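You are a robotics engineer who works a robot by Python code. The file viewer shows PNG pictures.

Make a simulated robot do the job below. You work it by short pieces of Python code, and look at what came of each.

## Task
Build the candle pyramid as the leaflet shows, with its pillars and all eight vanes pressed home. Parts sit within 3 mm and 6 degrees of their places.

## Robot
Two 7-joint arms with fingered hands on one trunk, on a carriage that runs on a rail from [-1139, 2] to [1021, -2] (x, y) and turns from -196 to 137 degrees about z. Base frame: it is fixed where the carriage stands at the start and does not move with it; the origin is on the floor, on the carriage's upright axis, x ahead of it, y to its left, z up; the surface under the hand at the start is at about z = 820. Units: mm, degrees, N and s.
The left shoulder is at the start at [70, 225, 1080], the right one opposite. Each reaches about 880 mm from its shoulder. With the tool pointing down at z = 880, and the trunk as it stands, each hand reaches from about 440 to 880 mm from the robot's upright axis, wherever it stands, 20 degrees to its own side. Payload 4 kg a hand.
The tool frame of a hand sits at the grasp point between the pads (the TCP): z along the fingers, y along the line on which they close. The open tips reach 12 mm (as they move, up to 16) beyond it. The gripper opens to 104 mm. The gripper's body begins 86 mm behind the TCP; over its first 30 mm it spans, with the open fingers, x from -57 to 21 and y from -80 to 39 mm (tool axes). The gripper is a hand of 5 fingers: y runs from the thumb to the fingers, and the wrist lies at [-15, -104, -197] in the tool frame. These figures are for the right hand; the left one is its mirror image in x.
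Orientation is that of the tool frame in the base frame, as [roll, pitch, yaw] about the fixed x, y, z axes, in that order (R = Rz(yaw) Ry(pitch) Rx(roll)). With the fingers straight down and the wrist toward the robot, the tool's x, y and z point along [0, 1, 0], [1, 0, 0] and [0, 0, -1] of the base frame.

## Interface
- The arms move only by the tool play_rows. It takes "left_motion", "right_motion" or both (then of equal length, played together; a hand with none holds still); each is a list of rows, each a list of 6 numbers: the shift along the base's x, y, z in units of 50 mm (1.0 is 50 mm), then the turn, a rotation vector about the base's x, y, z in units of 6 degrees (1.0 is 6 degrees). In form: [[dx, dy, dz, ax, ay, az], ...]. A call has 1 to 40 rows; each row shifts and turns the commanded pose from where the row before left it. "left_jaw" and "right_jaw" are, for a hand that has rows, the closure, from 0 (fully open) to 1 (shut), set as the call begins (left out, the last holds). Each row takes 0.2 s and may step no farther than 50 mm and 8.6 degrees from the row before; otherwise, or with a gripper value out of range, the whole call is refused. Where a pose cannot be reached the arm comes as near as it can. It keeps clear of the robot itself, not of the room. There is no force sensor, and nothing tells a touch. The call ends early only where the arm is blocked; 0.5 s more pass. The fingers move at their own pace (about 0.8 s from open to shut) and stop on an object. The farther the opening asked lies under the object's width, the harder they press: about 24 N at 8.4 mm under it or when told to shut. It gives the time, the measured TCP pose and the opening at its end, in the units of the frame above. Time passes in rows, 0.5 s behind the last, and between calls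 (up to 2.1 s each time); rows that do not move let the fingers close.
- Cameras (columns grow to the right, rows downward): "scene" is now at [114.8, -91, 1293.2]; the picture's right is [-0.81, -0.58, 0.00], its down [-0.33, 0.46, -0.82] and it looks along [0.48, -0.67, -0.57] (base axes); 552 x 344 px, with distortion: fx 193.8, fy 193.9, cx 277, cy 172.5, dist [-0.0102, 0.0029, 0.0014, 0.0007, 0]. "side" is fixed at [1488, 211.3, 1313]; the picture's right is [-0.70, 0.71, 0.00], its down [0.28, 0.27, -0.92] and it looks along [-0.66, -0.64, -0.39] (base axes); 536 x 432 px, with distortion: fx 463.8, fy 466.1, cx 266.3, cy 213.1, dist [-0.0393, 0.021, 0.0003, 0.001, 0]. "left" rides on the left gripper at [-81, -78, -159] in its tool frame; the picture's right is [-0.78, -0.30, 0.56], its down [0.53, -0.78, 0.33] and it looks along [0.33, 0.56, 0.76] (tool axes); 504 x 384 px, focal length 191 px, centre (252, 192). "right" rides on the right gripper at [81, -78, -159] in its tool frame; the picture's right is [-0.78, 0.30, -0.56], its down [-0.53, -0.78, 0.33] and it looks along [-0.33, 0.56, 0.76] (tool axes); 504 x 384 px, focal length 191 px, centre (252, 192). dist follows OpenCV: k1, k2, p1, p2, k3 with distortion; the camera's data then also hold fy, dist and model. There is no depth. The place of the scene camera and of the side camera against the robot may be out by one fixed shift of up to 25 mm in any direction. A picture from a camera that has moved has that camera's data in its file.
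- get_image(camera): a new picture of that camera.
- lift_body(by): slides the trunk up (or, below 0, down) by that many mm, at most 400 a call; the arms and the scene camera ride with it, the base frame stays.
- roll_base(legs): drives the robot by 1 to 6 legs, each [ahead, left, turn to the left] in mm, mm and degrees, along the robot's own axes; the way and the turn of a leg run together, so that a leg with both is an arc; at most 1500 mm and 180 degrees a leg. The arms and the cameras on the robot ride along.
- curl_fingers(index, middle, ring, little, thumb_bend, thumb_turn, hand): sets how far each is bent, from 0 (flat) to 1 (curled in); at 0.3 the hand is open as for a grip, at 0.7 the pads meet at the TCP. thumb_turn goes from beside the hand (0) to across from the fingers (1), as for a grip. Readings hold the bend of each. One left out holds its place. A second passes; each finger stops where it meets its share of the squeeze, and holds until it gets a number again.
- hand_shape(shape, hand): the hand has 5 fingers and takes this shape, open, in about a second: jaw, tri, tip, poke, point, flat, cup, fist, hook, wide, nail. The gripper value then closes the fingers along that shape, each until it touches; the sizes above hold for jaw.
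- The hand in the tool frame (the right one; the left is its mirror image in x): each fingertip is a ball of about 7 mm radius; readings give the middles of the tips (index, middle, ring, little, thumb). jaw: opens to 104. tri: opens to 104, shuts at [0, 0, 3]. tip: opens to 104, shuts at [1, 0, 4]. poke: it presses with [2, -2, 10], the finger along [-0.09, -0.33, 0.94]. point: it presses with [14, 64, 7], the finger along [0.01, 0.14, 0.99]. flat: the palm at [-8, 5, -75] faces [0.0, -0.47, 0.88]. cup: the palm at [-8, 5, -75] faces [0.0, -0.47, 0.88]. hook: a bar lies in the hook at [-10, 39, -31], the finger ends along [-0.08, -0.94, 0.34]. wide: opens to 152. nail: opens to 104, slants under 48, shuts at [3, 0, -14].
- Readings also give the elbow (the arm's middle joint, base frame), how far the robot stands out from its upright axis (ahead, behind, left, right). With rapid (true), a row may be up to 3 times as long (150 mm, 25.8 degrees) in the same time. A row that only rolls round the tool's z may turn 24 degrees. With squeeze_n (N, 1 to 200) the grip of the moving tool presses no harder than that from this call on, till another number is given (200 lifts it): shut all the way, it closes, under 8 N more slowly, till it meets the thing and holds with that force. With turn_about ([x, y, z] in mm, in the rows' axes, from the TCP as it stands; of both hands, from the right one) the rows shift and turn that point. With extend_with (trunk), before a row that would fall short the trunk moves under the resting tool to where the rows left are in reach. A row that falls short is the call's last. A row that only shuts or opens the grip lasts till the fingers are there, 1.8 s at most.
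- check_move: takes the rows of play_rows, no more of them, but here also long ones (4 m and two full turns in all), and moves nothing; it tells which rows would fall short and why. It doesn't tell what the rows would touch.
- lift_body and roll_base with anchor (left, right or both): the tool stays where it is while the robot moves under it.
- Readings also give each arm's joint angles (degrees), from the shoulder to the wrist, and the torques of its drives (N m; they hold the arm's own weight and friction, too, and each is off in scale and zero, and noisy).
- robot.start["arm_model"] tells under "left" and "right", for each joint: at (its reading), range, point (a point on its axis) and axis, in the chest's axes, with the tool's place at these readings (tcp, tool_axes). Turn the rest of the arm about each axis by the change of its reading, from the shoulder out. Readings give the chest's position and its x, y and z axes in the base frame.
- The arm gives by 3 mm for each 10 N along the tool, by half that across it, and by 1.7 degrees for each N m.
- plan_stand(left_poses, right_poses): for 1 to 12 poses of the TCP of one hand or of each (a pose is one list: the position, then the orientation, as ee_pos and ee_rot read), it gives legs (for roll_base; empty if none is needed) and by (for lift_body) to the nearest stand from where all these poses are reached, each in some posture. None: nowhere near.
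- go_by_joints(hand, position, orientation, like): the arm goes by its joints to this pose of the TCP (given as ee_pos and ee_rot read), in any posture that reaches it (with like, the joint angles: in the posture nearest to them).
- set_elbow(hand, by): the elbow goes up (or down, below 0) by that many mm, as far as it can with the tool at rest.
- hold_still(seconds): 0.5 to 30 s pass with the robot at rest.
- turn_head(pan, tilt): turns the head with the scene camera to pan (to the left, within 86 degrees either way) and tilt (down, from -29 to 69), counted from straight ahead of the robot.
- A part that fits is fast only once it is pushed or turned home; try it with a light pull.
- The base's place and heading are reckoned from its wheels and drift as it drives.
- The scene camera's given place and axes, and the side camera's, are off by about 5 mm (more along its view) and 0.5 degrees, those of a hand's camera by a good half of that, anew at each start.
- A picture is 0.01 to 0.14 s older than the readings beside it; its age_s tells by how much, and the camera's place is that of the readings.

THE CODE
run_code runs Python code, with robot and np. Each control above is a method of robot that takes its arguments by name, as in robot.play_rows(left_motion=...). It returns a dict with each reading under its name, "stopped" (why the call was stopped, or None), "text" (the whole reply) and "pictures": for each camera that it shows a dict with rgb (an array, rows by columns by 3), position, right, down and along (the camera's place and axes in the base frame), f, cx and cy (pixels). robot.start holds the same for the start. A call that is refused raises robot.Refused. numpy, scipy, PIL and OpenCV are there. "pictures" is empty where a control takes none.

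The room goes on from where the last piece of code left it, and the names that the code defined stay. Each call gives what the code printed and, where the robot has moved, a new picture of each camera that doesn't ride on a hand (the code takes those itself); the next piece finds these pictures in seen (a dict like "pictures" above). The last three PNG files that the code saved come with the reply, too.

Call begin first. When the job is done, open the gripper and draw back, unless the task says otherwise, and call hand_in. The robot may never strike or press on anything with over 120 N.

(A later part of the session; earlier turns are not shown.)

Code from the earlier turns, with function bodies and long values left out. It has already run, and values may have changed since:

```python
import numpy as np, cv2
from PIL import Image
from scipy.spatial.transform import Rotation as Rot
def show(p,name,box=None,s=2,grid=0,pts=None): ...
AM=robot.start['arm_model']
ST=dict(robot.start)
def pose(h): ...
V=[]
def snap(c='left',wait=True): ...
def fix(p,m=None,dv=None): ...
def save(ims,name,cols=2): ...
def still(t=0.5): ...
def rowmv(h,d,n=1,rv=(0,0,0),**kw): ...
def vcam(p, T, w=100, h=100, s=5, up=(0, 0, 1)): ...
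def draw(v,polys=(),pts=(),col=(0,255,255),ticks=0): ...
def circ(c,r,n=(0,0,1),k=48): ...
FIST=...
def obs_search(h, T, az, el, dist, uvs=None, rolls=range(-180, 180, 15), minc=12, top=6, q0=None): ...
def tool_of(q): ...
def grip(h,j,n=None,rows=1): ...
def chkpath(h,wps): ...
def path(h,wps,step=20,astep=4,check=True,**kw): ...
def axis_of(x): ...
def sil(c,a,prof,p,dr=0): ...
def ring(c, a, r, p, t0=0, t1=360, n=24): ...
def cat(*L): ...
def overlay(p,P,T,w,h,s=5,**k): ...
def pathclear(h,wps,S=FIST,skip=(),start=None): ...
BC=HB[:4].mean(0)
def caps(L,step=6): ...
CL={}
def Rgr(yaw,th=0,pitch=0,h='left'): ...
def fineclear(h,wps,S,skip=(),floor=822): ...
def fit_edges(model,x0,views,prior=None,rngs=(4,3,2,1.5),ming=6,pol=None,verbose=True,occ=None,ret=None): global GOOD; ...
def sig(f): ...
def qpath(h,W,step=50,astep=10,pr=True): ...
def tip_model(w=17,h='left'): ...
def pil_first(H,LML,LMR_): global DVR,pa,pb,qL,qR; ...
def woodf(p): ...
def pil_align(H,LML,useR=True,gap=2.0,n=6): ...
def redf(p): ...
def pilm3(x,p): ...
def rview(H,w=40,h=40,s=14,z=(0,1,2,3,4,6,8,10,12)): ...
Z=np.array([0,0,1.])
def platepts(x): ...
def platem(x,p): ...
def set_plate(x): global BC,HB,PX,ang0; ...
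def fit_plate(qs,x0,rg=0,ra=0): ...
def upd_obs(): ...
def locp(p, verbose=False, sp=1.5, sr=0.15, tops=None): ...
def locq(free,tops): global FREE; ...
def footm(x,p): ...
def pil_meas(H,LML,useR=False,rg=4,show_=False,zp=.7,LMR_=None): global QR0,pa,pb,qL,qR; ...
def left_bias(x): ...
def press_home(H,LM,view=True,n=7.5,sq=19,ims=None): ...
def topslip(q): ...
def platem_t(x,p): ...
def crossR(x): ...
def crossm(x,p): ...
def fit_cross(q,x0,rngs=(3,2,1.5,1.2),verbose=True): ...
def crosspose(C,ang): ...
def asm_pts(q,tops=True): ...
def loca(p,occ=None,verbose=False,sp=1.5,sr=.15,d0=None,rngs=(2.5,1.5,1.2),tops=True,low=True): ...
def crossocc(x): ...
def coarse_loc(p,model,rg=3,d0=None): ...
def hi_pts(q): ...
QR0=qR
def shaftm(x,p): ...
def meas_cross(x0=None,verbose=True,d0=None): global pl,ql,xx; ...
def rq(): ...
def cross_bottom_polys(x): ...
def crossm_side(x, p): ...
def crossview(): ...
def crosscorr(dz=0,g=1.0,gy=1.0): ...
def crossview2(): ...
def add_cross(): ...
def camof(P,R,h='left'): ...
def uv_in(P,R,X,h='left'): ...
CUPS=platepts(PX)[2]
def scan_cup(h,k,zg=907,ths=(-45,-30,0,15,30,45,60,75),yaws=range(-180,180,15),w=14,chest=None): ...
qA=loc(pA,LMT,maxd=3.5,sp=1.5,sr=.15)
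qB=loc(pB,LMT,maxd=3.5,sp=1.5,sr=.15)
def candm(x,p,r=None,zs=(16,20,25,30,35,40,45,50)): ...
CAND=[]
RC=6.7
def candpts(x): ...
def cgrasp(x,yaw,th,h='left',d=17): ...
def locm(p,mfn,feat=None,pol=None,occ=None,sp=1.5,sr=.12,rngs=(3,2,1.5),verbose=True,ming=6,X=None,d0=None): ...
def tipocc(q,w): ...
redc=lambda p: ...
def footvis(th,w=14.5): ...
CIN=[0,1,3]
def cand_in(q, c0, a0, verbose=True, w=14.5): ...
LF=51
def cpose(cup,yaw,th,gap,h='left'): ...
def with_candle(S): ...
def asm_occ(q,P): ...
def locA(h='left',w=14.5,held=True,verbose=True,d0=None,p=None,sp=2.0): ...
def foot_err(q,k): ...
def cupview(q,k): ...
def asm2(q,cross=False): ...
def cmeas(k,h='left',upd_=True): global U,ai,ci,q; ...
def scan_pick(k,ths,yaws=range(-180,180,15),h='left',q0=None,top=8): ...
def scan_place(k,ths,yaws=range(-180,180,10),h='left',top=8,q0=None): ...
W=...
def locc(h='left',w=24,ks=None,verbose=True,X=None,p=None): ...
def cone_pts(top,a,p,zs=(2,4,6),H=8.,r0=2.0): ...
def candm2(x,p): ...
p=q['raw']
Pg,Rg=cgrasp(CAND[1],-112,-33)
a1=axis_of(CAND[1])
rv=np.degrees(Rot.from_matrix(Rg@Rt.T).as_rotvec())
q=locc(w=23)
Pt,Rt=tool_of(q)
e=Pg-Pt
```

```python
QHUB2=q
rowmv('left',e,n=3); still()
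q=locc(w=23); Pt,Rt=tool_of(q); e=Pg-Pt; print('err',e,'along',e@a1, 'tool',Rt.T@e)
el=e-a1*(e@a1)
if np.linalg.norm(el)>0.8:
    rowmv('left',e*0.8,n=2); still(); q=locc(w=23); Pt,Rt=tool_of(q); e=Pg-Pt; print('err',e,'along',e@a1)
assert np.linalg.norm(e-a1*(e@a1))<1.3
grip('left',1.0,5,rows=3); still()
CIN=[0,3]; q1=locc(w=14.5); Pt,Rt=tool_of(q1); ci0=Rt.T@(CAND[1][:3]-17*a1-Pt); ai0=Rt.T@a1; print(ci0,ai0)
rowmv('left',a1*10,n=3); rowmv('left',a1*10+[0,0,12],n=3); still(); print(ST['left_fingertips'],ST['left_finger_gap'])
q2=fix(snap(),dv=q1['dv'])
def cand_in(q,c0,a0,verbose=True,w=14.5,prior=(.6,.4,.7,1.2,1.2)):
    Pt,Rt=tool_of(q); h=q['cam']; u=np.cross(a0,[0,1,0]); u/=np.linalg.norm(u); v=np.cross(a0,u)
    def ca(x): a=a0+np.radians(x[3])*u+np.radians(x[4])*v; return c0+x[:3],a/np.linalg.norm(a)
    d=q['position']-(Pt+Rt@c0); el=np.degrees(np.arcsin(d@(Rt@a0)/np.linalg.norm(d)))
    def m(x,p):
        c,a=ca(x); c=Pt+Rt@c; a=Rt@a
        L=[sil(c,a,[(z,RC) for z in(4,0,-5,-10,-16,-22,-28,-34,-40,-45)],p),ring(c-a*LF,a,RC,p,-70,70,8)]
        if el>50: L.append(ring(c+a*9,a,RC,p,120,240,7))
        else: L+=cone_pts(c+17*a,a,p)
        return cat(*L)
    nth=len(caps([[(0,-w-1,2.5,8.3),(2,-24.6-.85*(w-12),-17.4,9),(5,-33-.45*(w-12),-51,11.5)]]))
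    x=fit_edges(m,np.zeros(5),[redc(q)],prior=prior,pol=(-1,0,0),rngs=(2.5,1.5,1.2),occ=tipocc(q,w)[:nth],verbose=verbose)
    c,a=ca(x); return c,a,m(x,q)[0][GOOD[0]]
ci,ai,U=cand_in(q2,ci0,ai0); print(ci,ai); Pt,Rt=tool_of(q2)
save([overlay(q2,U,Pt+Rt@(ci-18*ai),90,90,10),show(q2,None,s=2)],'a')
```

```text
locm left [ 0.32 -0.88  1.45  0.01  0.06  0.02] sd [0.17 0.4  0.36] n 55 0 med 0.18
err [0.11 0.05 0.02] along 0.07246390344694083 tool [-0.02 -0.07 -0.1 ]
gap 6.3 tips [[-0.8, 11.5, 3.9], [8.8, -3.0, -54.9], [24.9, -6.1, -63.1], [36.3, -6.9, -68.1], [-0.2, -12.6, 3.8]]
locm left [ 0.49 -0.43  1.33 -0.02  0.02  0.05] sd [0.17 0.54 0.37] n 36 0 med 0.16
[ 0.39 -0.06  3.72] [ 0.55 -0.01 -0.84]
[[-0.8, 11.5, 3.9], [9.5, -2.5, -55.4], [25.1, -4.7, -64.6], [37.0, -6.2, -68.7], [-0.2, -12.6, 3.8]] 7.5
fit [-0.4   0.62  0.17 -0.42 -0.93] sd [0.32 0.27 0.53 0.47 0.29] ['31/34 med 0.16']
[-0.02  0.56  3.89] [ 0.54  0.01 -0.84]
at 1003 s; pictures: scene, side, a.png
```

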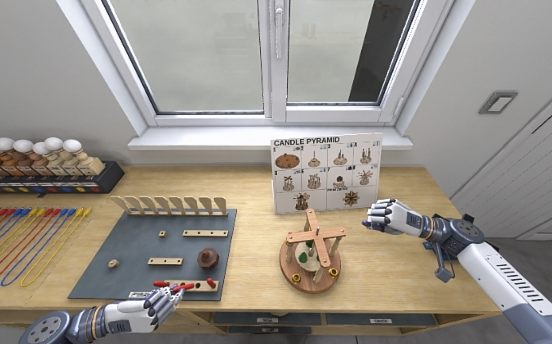

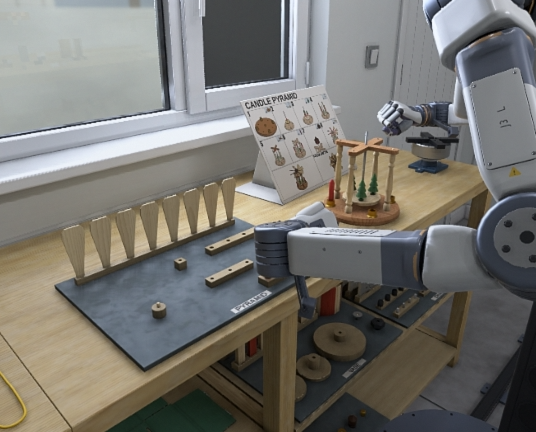

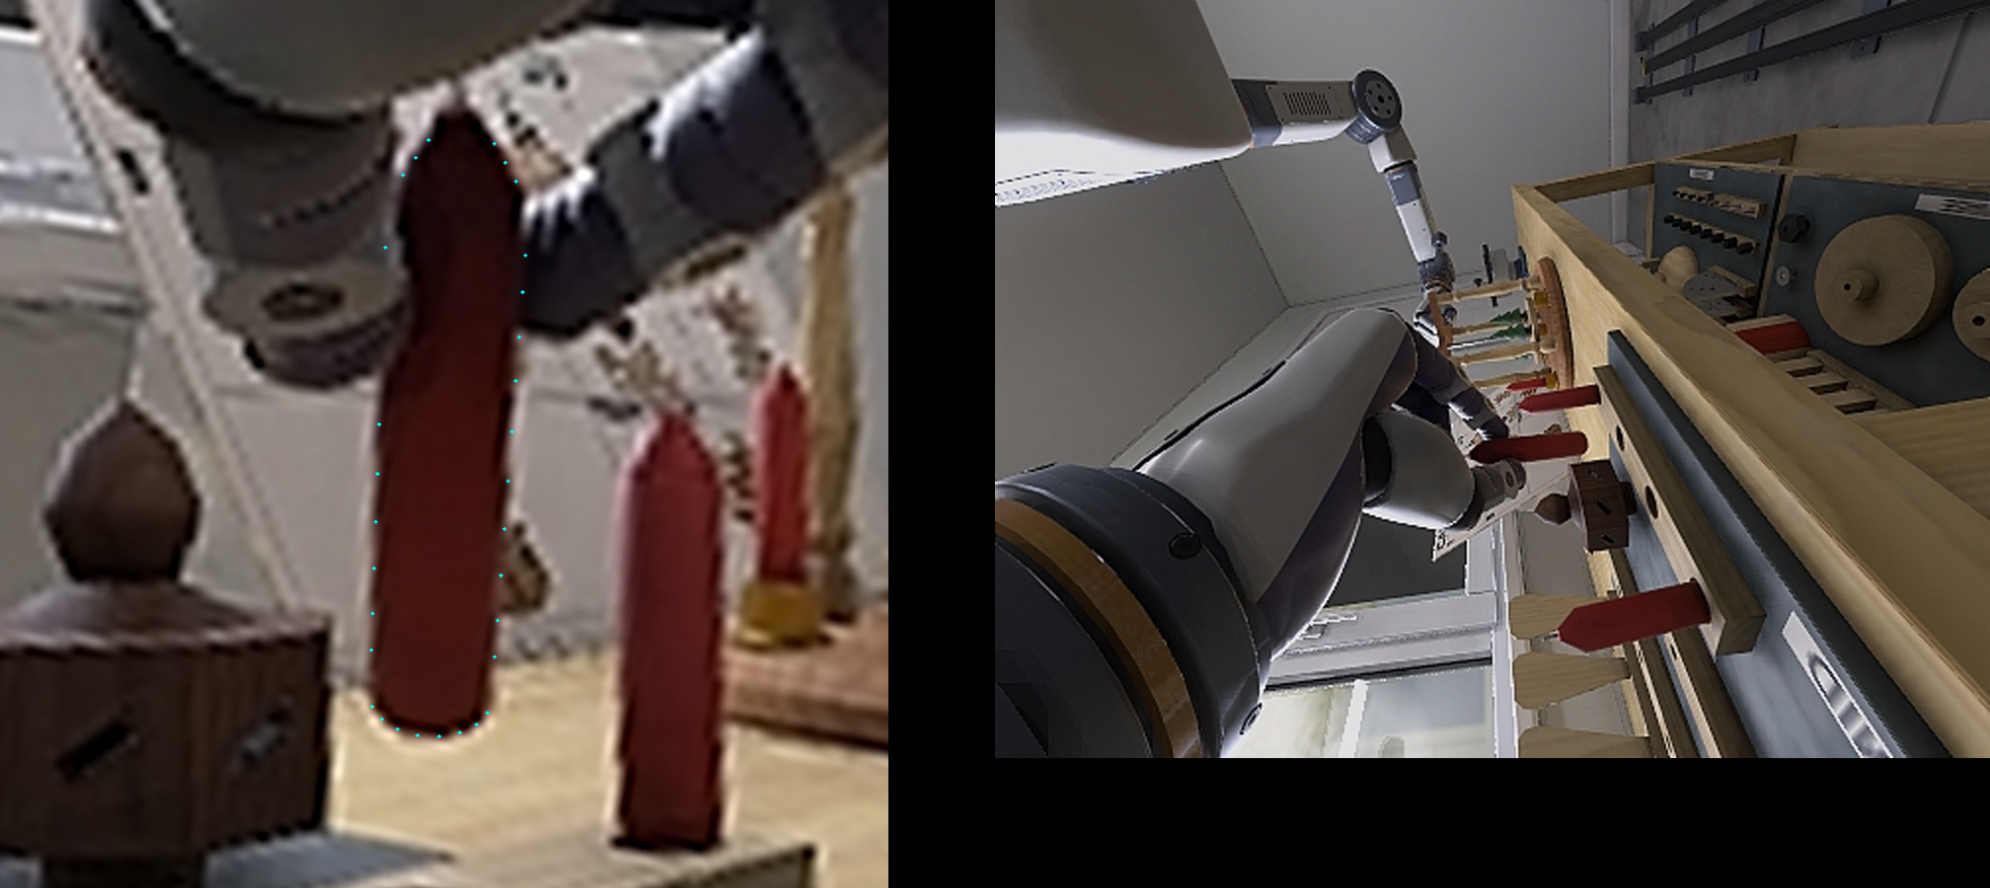

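```python
CL.pop('c1',None)
for az in(135,150):
    print(az); o=obs_search('right',CUPS[0]+[0,0,15],az,15,190,top=4)
```

```text
135
65 P [ 606. -227.  916.] q [-39.  28. -31. 117.  95. -23.  84.] (64.1, 'bench', 0) (122, 110) roll -165 mg 27
65 P [ 599. -210.  868.] q [  -4.   49.  -75.  122.   -4.  -19. -146.] (62.7, 'bench', 0) (52, 190) roll -165 mg 22
65 P [ 585. -217.  834.] q [  -8.   45.  -68.  123.    7.  -38. -152.] (53.6, 'bench', 0) (52, 270) roll -165 mg 20
63 P [ 599. -217.  867.] q [  -8.   46.  -64.  126.   25.  -34. -154.] (66.3, 'bench', 0) (52, 270) roll -150 mg 18
150
65 P [ 570. -208.  939.] q [  19.   60.  -94.  119.    7.   16. -149.] (74.9, 'bench', 7) (82, 110) roll -150 mg 23
65 P [ 565. -215.  871.] q [  19.   57.  -95.  121.   -0.   -8. -144.] (52.6, 'bench', 0) (82, 190) roll -165 mg 23
65 P [ 573. -220.  904.] q [  26.   59. -100.  123.   14.   -2. -141.] (71.0, 'bench', 0) (82, 190) roll -150 mg 21
65 P [ 549. -182.  857.] q [  18.   59.  -96.  114.  -23.    5. -148.] (62.5, 'bench', 0) (52, 110) roll -180 mg 24
at 1003 s; pictures: none, as the robot has not moved
```

```python
Pr,Rr=pose('right'); Wr=[(Pr+[-5,95,-30],Rr)]
print(pathclear('right',Wr,skip=('cross',)),fineclear('right',Wr,FIST if FIST.shape[1]==4 else None),chkpath('right',Wr)[:60])
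Ph,Rh=cpose(CUPS[0],-125,-33,14)
P0_,R0=pose('left')
W=[(P0_+[0,5,45],R0),([800,-300,985],cpose(CUPS[0],-125,-33,14)[1]),([650,-300,960],Rh),(Ph+[18,18,8],Rh),(Ph,Rh)]
print(chkpath('left',W+[(Ph-[0,0,30],Rh)])[:300]); print(fineclear('left',W,with_candle(tip_model(14.5))))
qpath('left',W,step=60,astep=15);
```

```text
(50.4, 'P1', 0, array([ 350., -447.,  987.])) ((50.3, 'cross', [0.0, 10.0, -42.0]), [349.0, -437.0, 984.0]) every row is in reach
right fingertips at the last pose, as 
every row is in reach
left fingertips at the last pose, as now bent (base frame): [[533.0, -344.0, 894.0], [559.0, -333.0, 949.0], [556.0, -342.0, 965.0], [552.0, -349.0, 975.0], [553.0, -359.0, 895.0]]
((14.9, 'cups', [-25.0, 0.0, 43.0]), [543.0, -349.0, 928.0])
[ 866. -296.  958.] [ -44.   30.   25.  116.  118.  -73. -159.]
[ 844. -297.  967.] [ -44.   39.   22.  124.  109.  -68. -144.]
[ 822. -299.  976.] [ -39.   49.   16.  131.  101.  -65. -127.]
[ 800. -300.  985.] [ -25.   60.    2.  134.   95.  -66. -109.]
[ 750. -300.  977.] [-13.  56. -13. 137.  84. -64. -99.]
[ 700. -300.  968.] [ -5.  48. -25. 137.  73. -66. -91.]
[ 650. -300.  960.] [ -0.  39. -34. 136.  63. -69. -85.]
[ 606. -316.  948.] [  5.  31. -40. 131.  56. -71. -83.]
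[ 561. -331.  936.] [  8.  23. -44. 124.  51. -72. -81.]
[ 543. -349.  928.] [ 11.  20. -45. 119.  51. -71. -82.]
at 1003 s; pictures: scene, side
```

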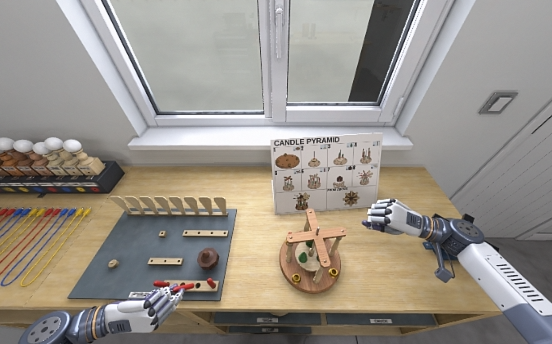

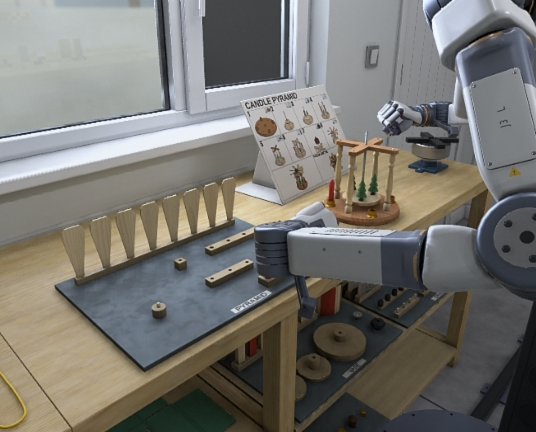

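```python
path('right',Wr,step=25)
W=[(P0_+[-5,-15,50],R0),([800,-345,985],Rh),([650,-335,965],Rh),(Ph+[18,14,8],Rh),(Ph,Rh)]
print(fineclear('left',W,with_candle(tip_model(14.5))))
path('left',W,step=22,astep=3.5); still()
q=locA(); e,a=cmeas(0)
qr=locA('right',held=False,d0=QR0['dv'],sp=3)
def rcand(qr,k,w=70):
    Pt,Rt=tool_of(q); c=Pt+Rt@ci; a=Rt@ai
    P=sil(c,a,[(z,RC) for z in(0,-51)],qr)[0]; C=sil(CUPS[k],Z,[(z,10.45) for z in(0,-10)],qr)[0]
    return draw(vcam(qr,CUPS[k]+[0,0,25],w,w,840/w),[P[:2],P[2:],C[:2],C[2:],circ(c-53*a,5.2)])
save([cupview(q,0),rcand(qr,0,100),overlay(q,q['used'],np.r_[BC[:2],880]+[20,20,0],220,220,3.8),overlay(qr,qr['used'],np.r_[BC[:2],890],240,240,3.5)],'a')
```

```text
right at [ 344.5 -375.2  965. ] err [-1.4  0.1  0.4] q [-25.1, 46.8, 3.6, 101.0, 142.9, -63.1, -124.2] elbow [120.1, 6.4, 1102.5] tips [[5.8, -6.6, -56.9], [-9.1, -7.3, -57.3], [19.6, 18.1, -18.8]]
((14.9, 'cups', [-25.0, 0.0, 43.0]), [543.0, -349.0, 928.0])
left at [ 543.8 -350.2  927.6] err [ 0.57 -0.71 -0.18] q [10.5, 19.5, -44.6, 118.9, 51.6, -71.9, -83.0] elbow [920.6, -142.1, 1001.4] tips [[-0.8, 11.5, 3.9], [8.7, -3.1, -57.2], [-0.2, -12.6, 3.8]]
locm left [-2.75  1.02 -1.75  0.13  0.26  0.61] sd [0.35 0.42 0.82] n 50 0 med 0.32
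locm left [-2.61  0.85 -2.55  0.14  0.43  0.64] sd [0.34 0.42 0.89] n 51 0 med 0.31
in hand [-0.12  0.85  3.98] [ 0.53  0.01 -0.85] foot [-28.37   0.33  48.82] [[-0.8, 11.5, 3.9], [-0.2, -12.6, 3.8]]
foot rel cup [-3.79 -2.07 12.43] lean [0.76 0.05]
locm right [ 2.54 -5.31 -2.21  0.12 -0.08  0.29] sd [0.54 0.55 0.62] n 88 0 med 0.48
at 1011 s; pictures: scene, side, a.png
```

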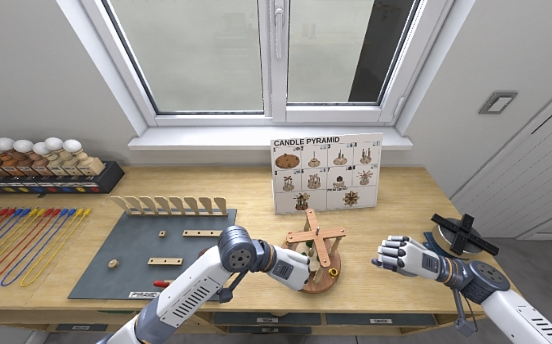

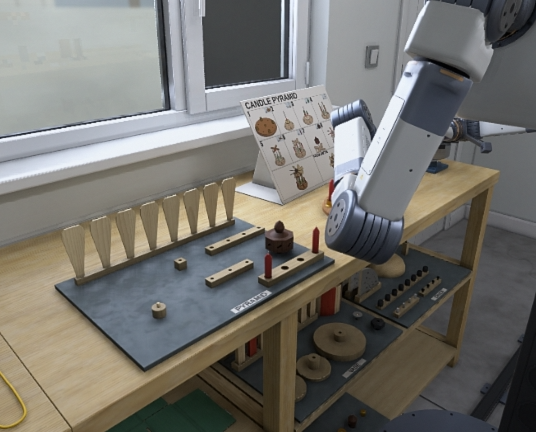

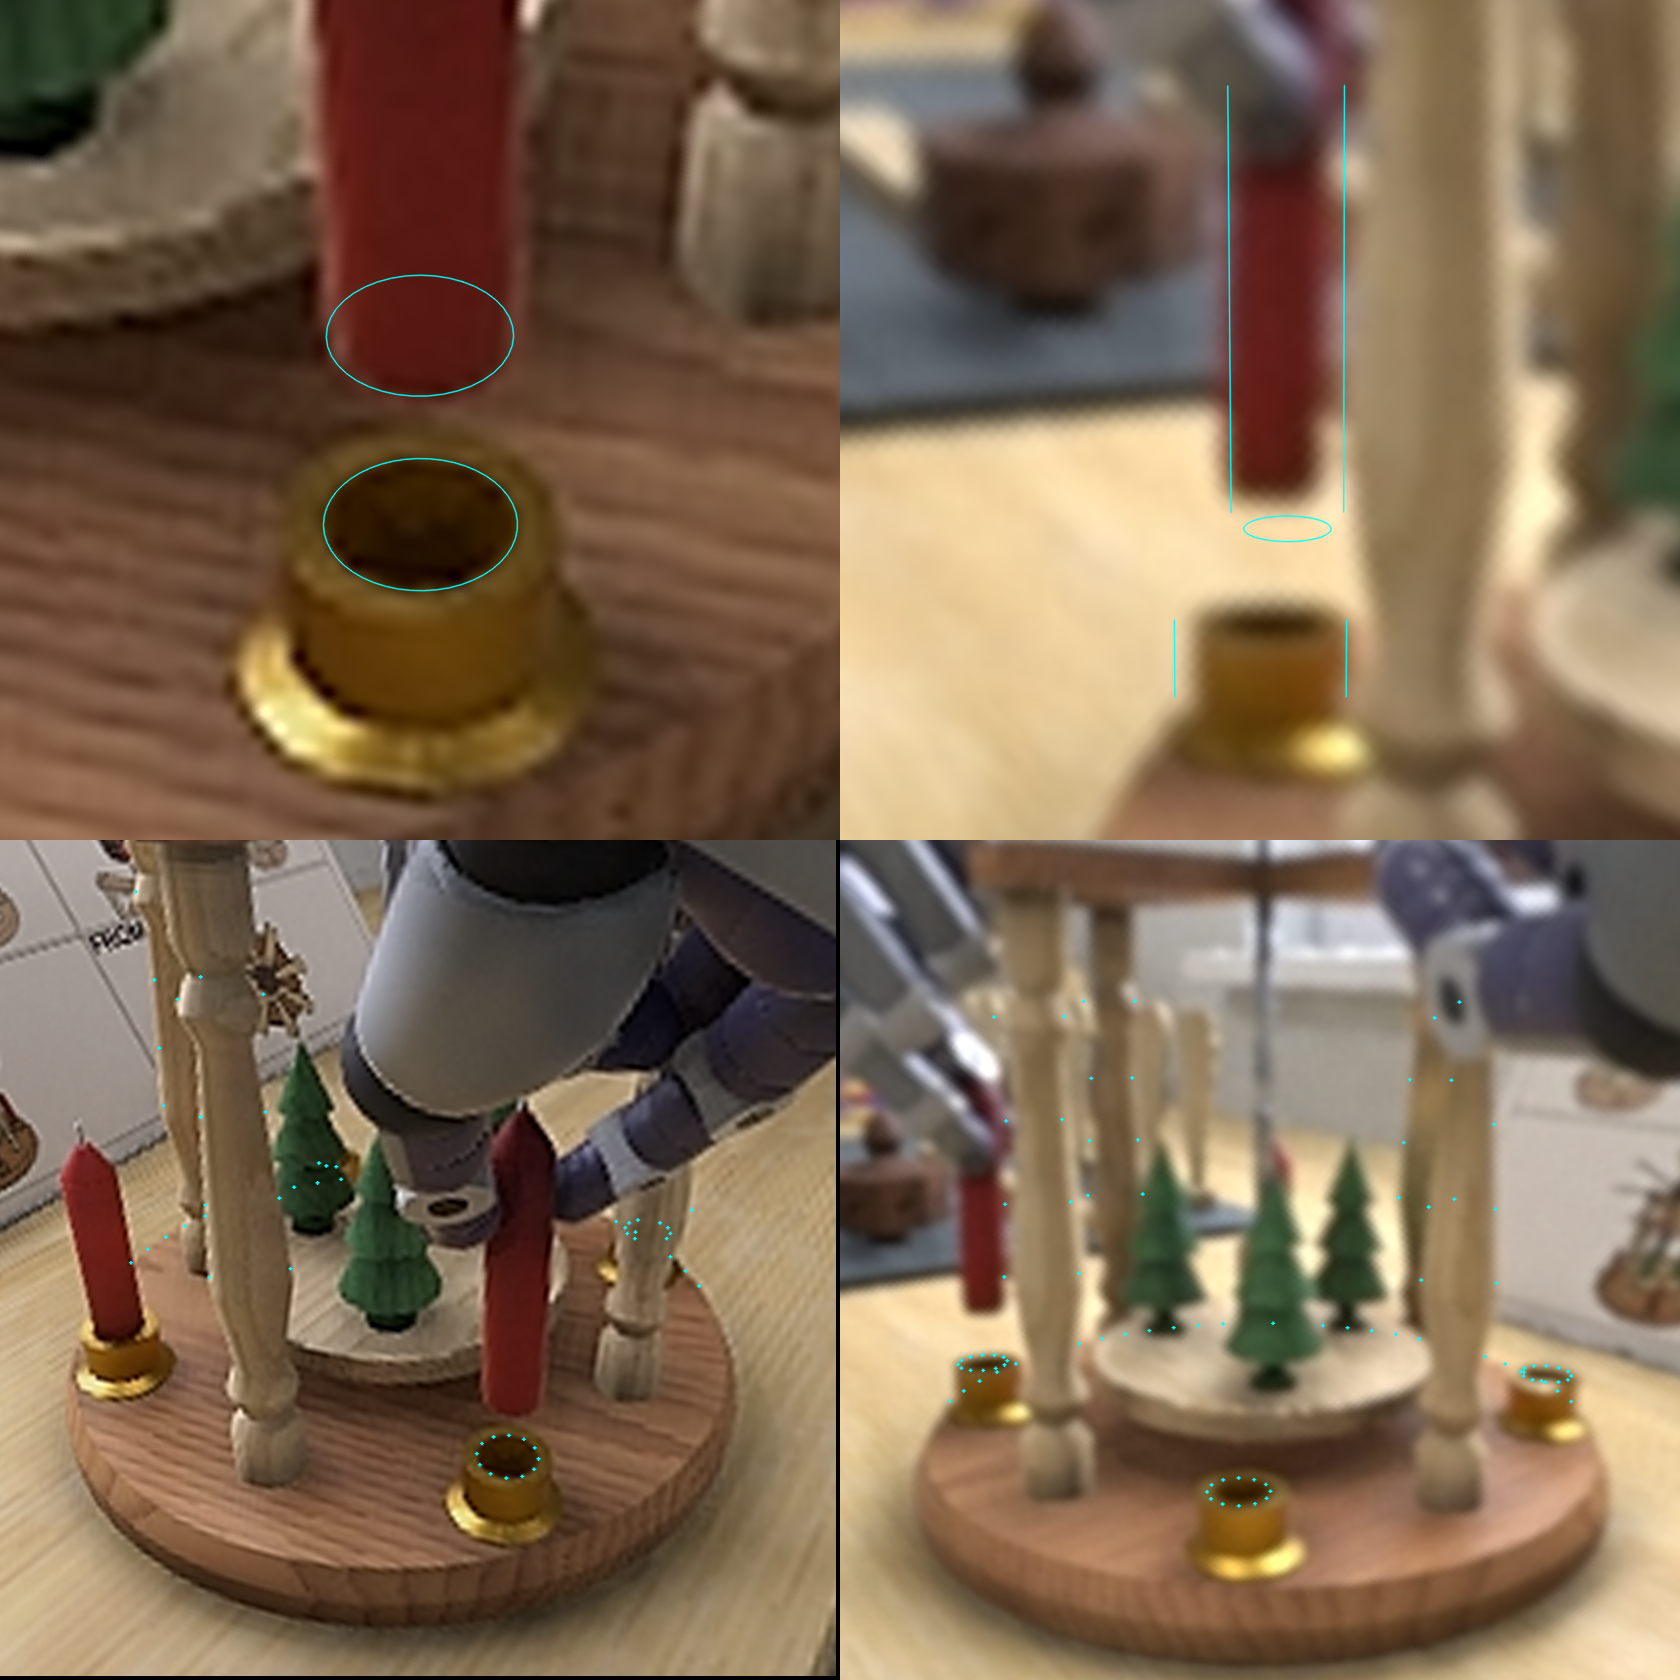

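```python
rowmv('left',[0,0,-11.5],n=4); still()
def two(k,ha='left',hb='right',da=None,db=None):
    a=fix(snap(ha),dv=q['dv'] if da is None else da); b=fix(snap(hb),dv=qr['dv'] if db is None else db)
    save([draw(vcam(a,CUPS[k]+[0,0,10],60,60,14),ticks=50),draw(vcam(b,CUPS[k]+[0,0,10],60,60,14),ticks=50)],'a'); return a,b
two(0);
```

```text
at 1012 s; pictures: scene, side, a.png
```

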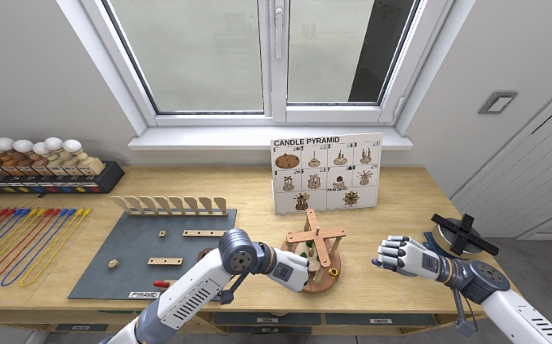

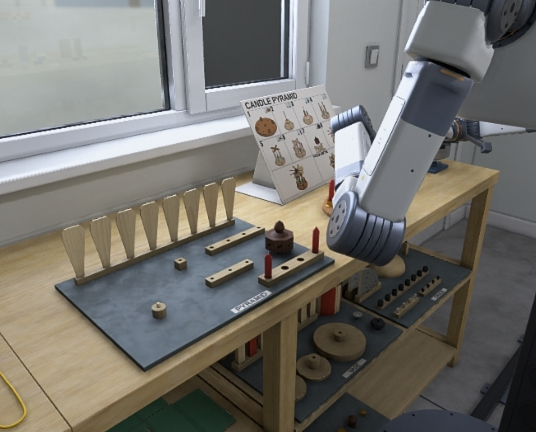

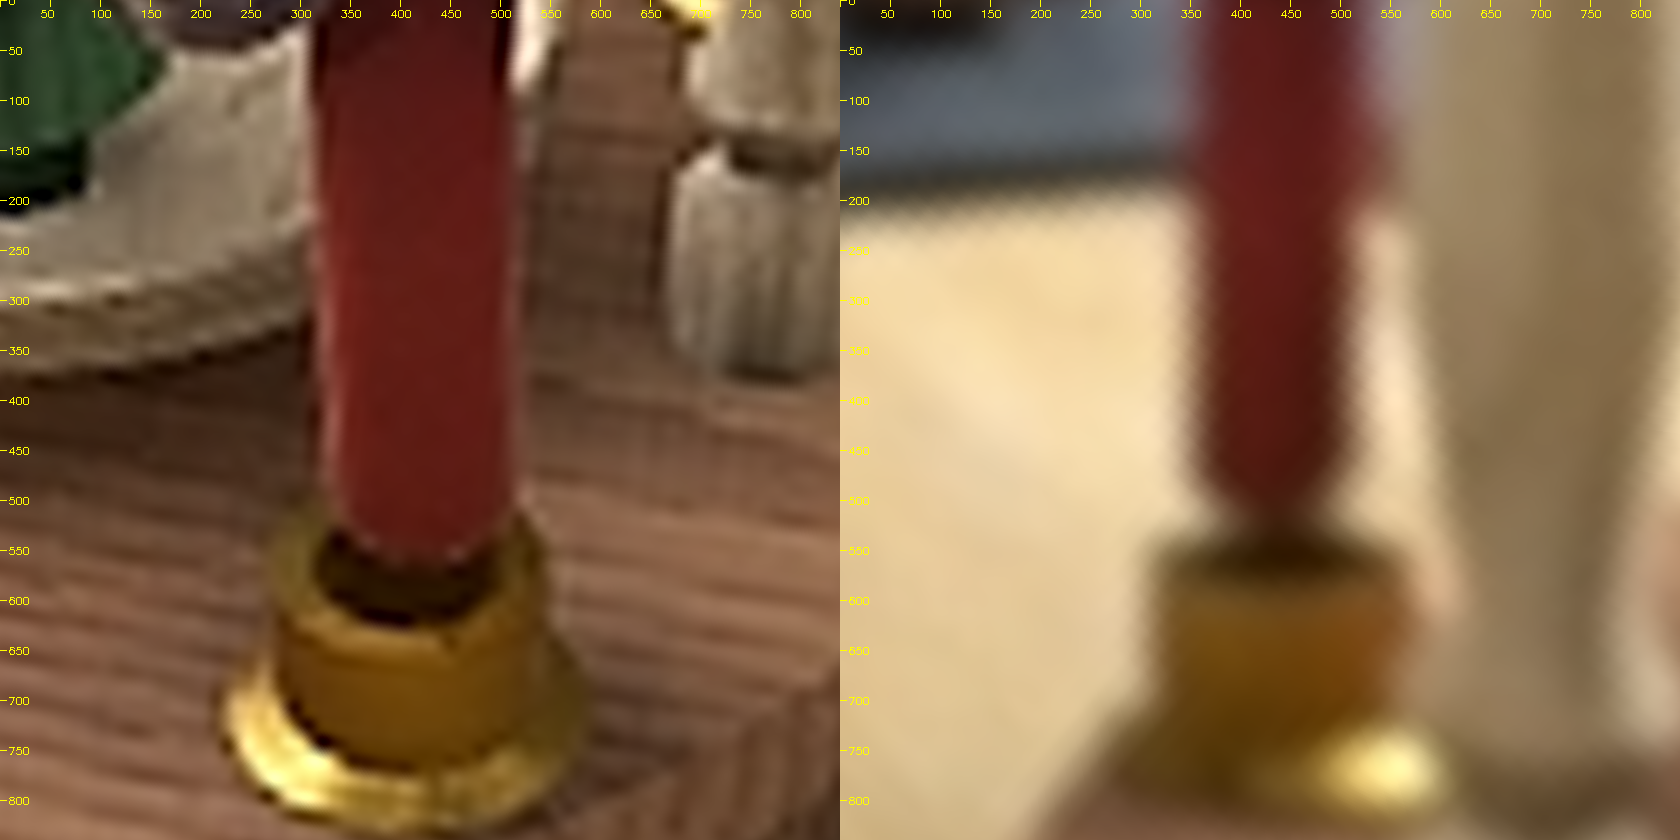

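```python
rowmv('left',[0.45,-0.8,-2],n=2); still(); a_,b_=two(0); imA=np.array(Image.open('a.png'))
z0=pose('left')[0]; rowmv('left',[0,0,-6],n=4); still(); print(pose('left')[0]-z0)
a_,b_=two(0); imB=np.array(Image.open('a.png')); print(cand_in(a_,ci,ai,verbose=False)[:2],ci,ai)
save([imA,imB],'a',1)
```

```text
[ 1.4  1.1 -5.1]
(array([0.07, 1.1 , 4.22]), array([ 0.49, -0.02, -0.87])) [-0.12  0.85  3.98] [ 0.53  0.01 -0.85]
at 1015 s; pictures: scene, side, a.png
```

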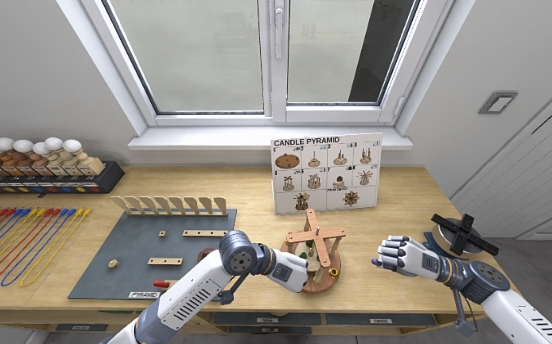

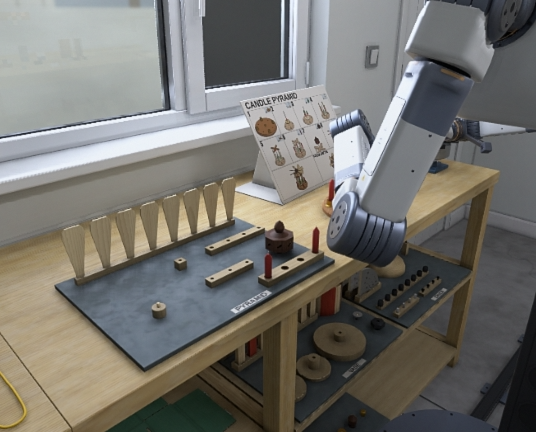

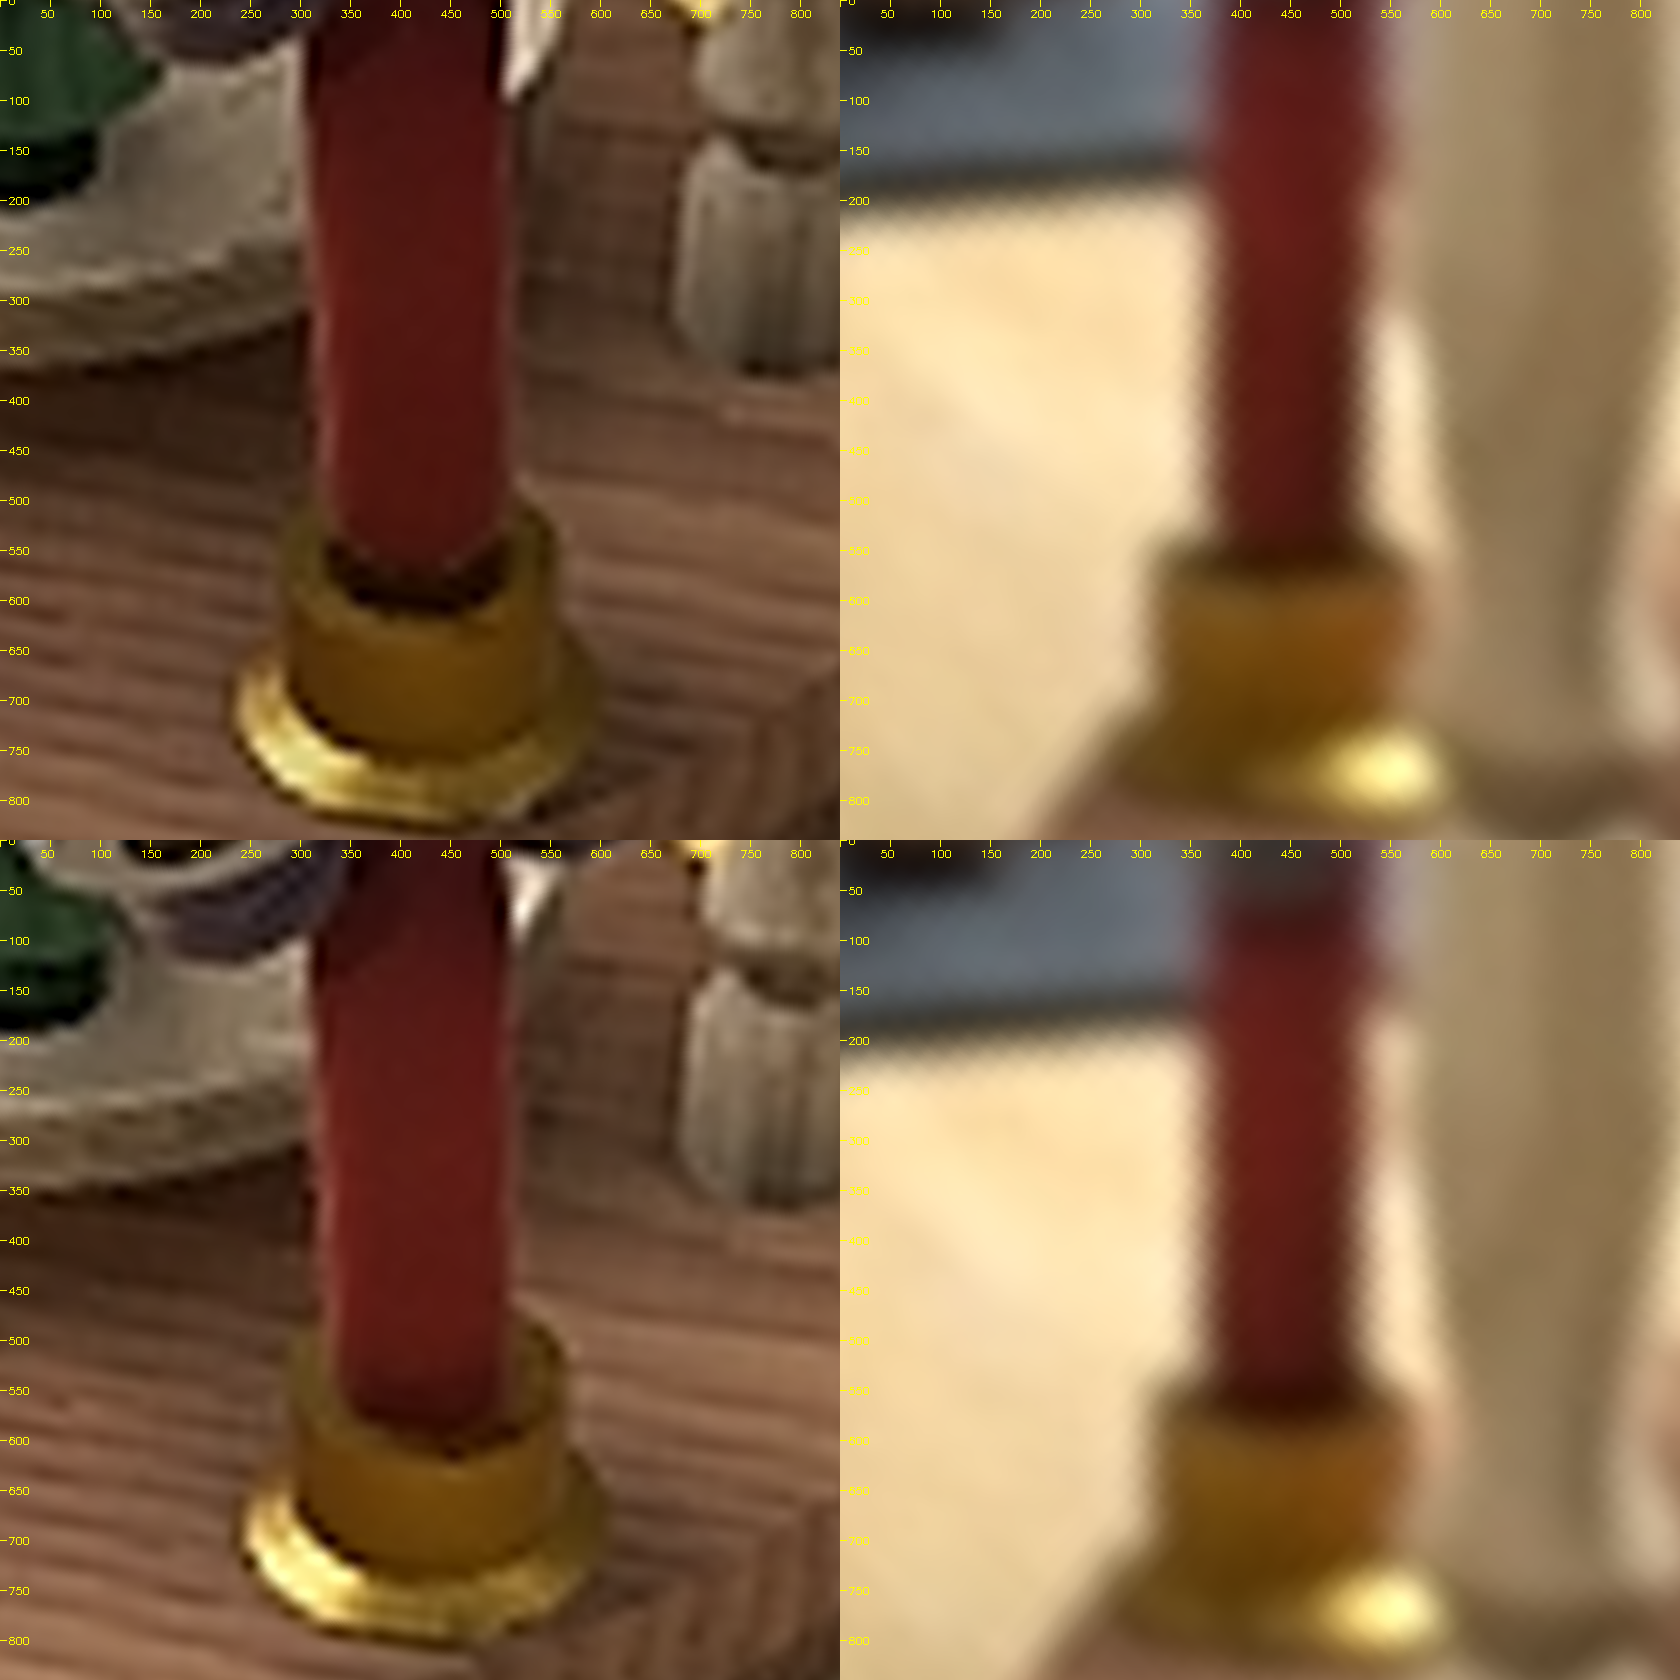

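```python
def seat(h,dz,k):
    for d in dz:
        z0=pose(h)[0]; rowmv(h,[0,0,-d],n=max(2,int(d/1.5))); still(); a_=fix(snap(h))
        c_,a2,_=cand_in(a_,ci,ai,verbose=False); print('moved',pose(h)[0]-z0,'z',pose(h)[0][2],'slide up',(c_-ci)@ai,[ST[h+'_fingertips'][i] for i in(0,4)])
seat('left',(7,3,1.5),0)
grip('left',0.70,200,rows=2); still()
rowmv('left',[8,8,36],n=5); still()
CUPFREE=[1,2]; CL['k0']=candpts(np.r_[CUPS[0][:2],913,0,0])
a_=fix(snap(),dv=q['dv']); b_=fix(snap('right'),dv=qr['dv'])
xc=[np.r_[CUPS[k][:2],913,0,0] for k in(0,3)]
save([overlay(a_,np.concatenate([np.r_[candm2(x,a_)[0],[x[:3]]] for x in xc]),CUPS[0]+[15,-40,25],180,140,5.4),overlay(b_,candm2(xc[0],b_)[0],CUPS[0]+[0,0,25],140,140,5.4)],'a')
```

```text
moved [-0.6 -0.1 -6.7] z 900.9 slide up 0.031651694796394195 [[-0.8, 11.5, 3.9], [-0.2, -12.6, 3.8]]
moved [-1.8  0.8 -3.2] z 897.7 slide up 0.12011329876258332 [[-1.0, 12.3, 5.4], [0.8, -12.3, 2.4]]
moved [ 1.3 -1.  -0.9] z 896.8 slide up -0.06493972578416944 [[-1.0, 12.3, 5.4], [0.8, -12.3, 2.4]]
gap 30.5 tips [[-0.2, 22.5, 3.3], [9.0, -3.8, -48.0], [25.0, -6.9, -56.2], [35.5, -8.3, -63.2], [-0.4, -23.6, 2.7]]
at 1023 s; pictures: scene, side, a.png
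```

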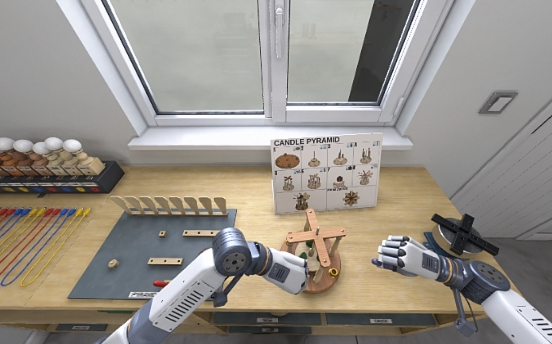

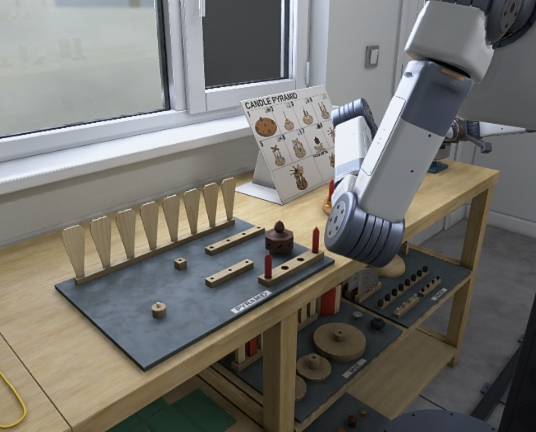

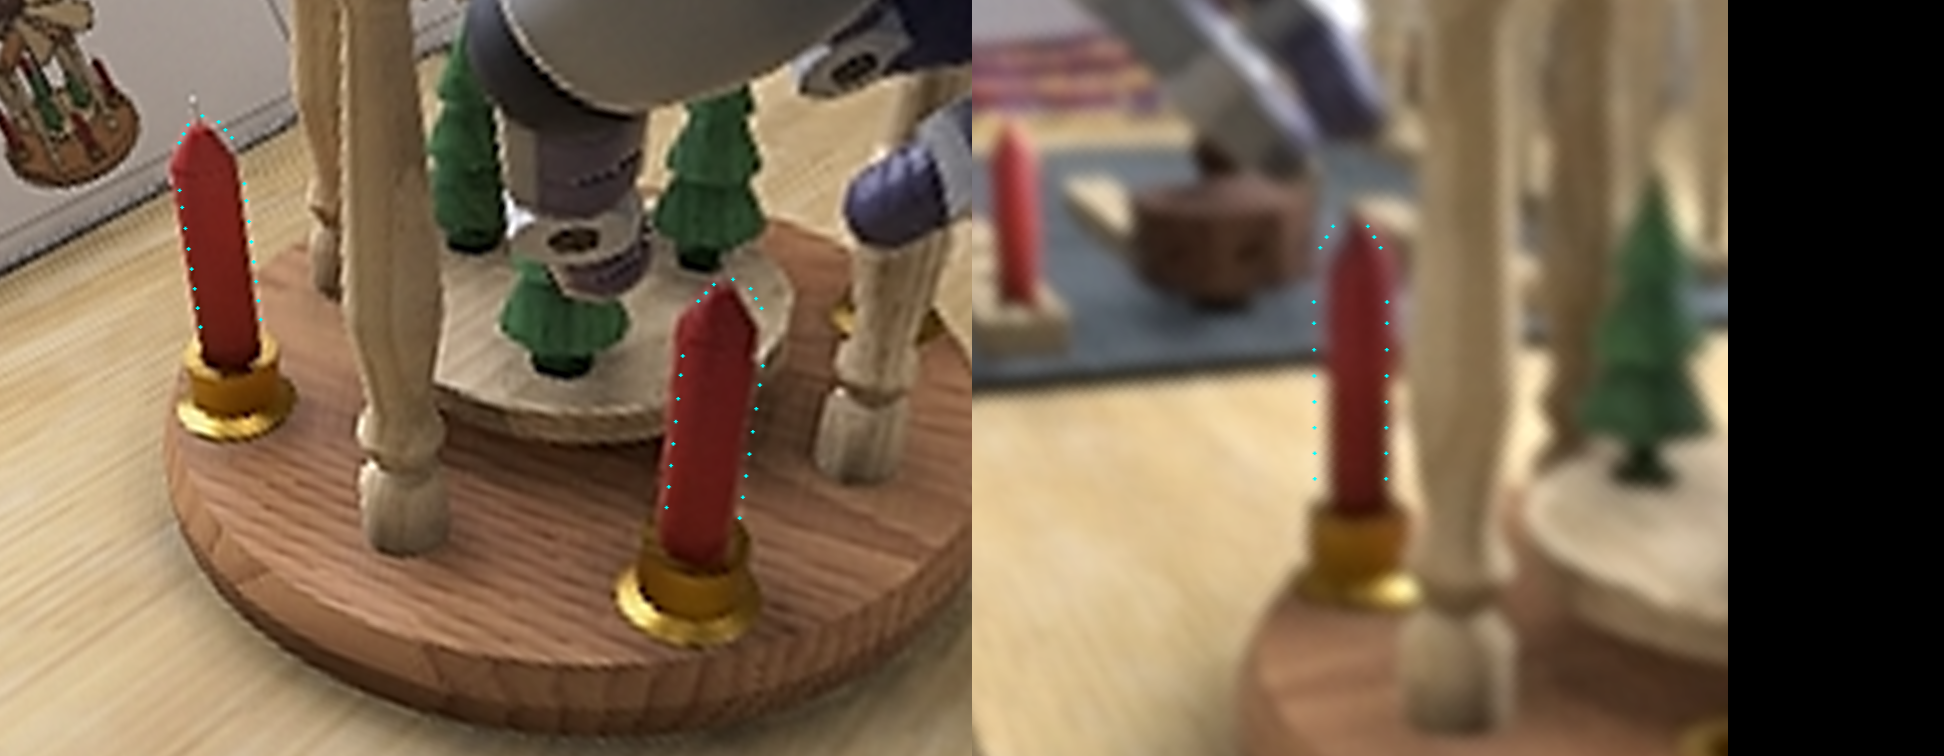

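```python
Wr=[([325,-465,945],Rr)]
print(pathclear('right',Wr,skip=('cross',)),chkpath('right',Wr)[:30])
path('right',Wr,step=25)
Pg,Rg=cgrasp(CAND[3],-100,-32); a1=axis_of(CAND[3])
P0_,R0=pose('left')
W=[(P0_+[50,25,25],R0),([800,-335,975],Rgr(-115,-38)),([900,-320,960],Rg),(Pg+a1*36,Rg)]
print(chkpath('left',W+[(Pg,Rg)])[:100]); print(fineclear('left',W+[(Pg,Rg)],tip_model(23),skip=('c3','k0')))
qpath('left',W+[(Pg,Rg)],step=70,astep=15);
```

```text
(6.3, 'jig', 6, array([ 325., -465.,  945.])) every row is in reach
right fi
right at [ 325.5 -465.6  946.5] err [ 0.5 -0.6  1.5] q [-3.1, 44.6, -7.3, 82.0, 140.6, -69.1, -122.3] elbow [133.0, -80.7, 1073.7] tips [[5.8, -6.6, -56.9], [-9.1, -7.3, -57.3], [19.6, 18.1, -18.8]]
every row is in reach
left fingertips at the last pose, as now bent (base frame): [[919.0, -321.0, 8
((32.5, 'cross', [42.0, 20.0, -49.0]), [556.0, -340.0, 936.0])
[ 601. -317.  958.] [  6.  29. -39. 131.  57. -74. -81.]
[ 668. -323.  964.] [ -1.  41. -29. 135.  65. -67. -86.]
[ 734. -329.  969.] [-11.  52. -17. 135.  76. -59. -94.]
[ 800. -335.  975.] [ -26.   63.   -1.  133.   91.  -50. -106.]
[ 850. -328.  968.] [ -47.   63.   16.  129.  105.  -43. -121.]
[ 900. -320.  960.] [ -54.   53.   26.  124.  114.  -48. -132.]
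[ 948. -317.  920.] [ -51.   51.   24.  112.  119.  -55. -143.]
[ 942. -323.  885.] [ -45.   51.   16.  107.  118.  -53. -146.]
at 1025 s; pictures: scene, side
```

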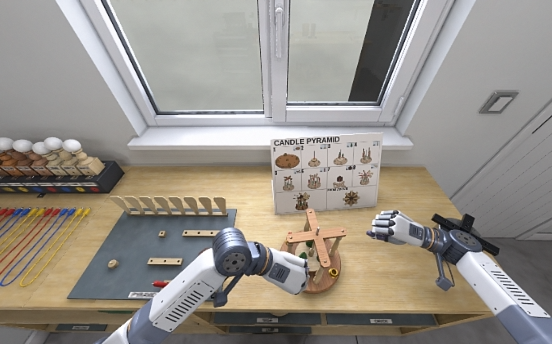

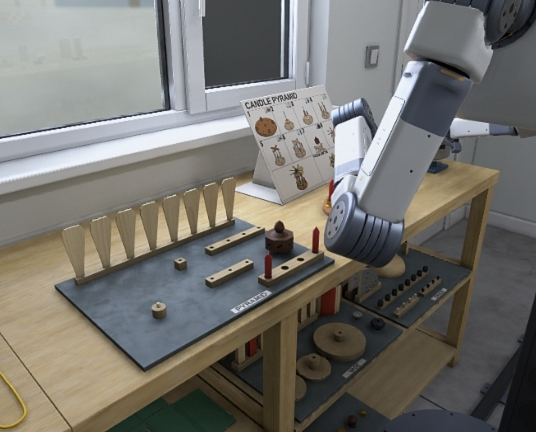

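```python
path('right',[([335,-462,975],Rr)],step=25)
path('left',W,step=28,astep=4); still()
q=locc(w=23); 
CAND[3]=CAND[3]; Pt,Rt=tool_of(q); e=Pg+a1*36-Pt; rv=np.degrees(Rot.from_matrix(Rg@Rt.T).as_rotvec()); print(e,rv)
sc=snap('scene'); olds=[v for v in V if v['cam']=='scene']; print(len(olds))
save([overlay(q,q['used'],[880,-328,875],200,120,5),show(sc,None,(400,180,530,290),6)],'a')
```

```text
right at [ 335.9 -460.4  974.2] err [ 0.9  1.6 -0.8] q [-5.8, 46.3, -5.2, 89.2, 140.5, -65.3, -118.6] elbow [126.7, -71.5, 1083.0] tips [[5.8, -6.6, -56.9], [-9.1, -7.3, -57.3], [19.6, 18.1, -18.8]]
left at [ 948.1 -315.8  917.9] err [ 0.23  1.55 -2.02] q [-46.1, 44.5, 26.2, 111.5, 112.8, -61.7, -139.8] elbow [1067.0, 87.7, 1146.2] tips [[-0.2, 22.5, 3.3], [9.0, -3.8, -48.0], [-0.4, -23.6, 2.7]]
locm left [0.35 0.15 1.03 0.02 0.09 0.08] sd [0.32 0.81 0.54] n 44 0 med 0.13
[-1.27 -0.45 -0.59] [ 0.32 -0.03  0.12]
3
at 1030 s; pictures: scene, side, a.png
```

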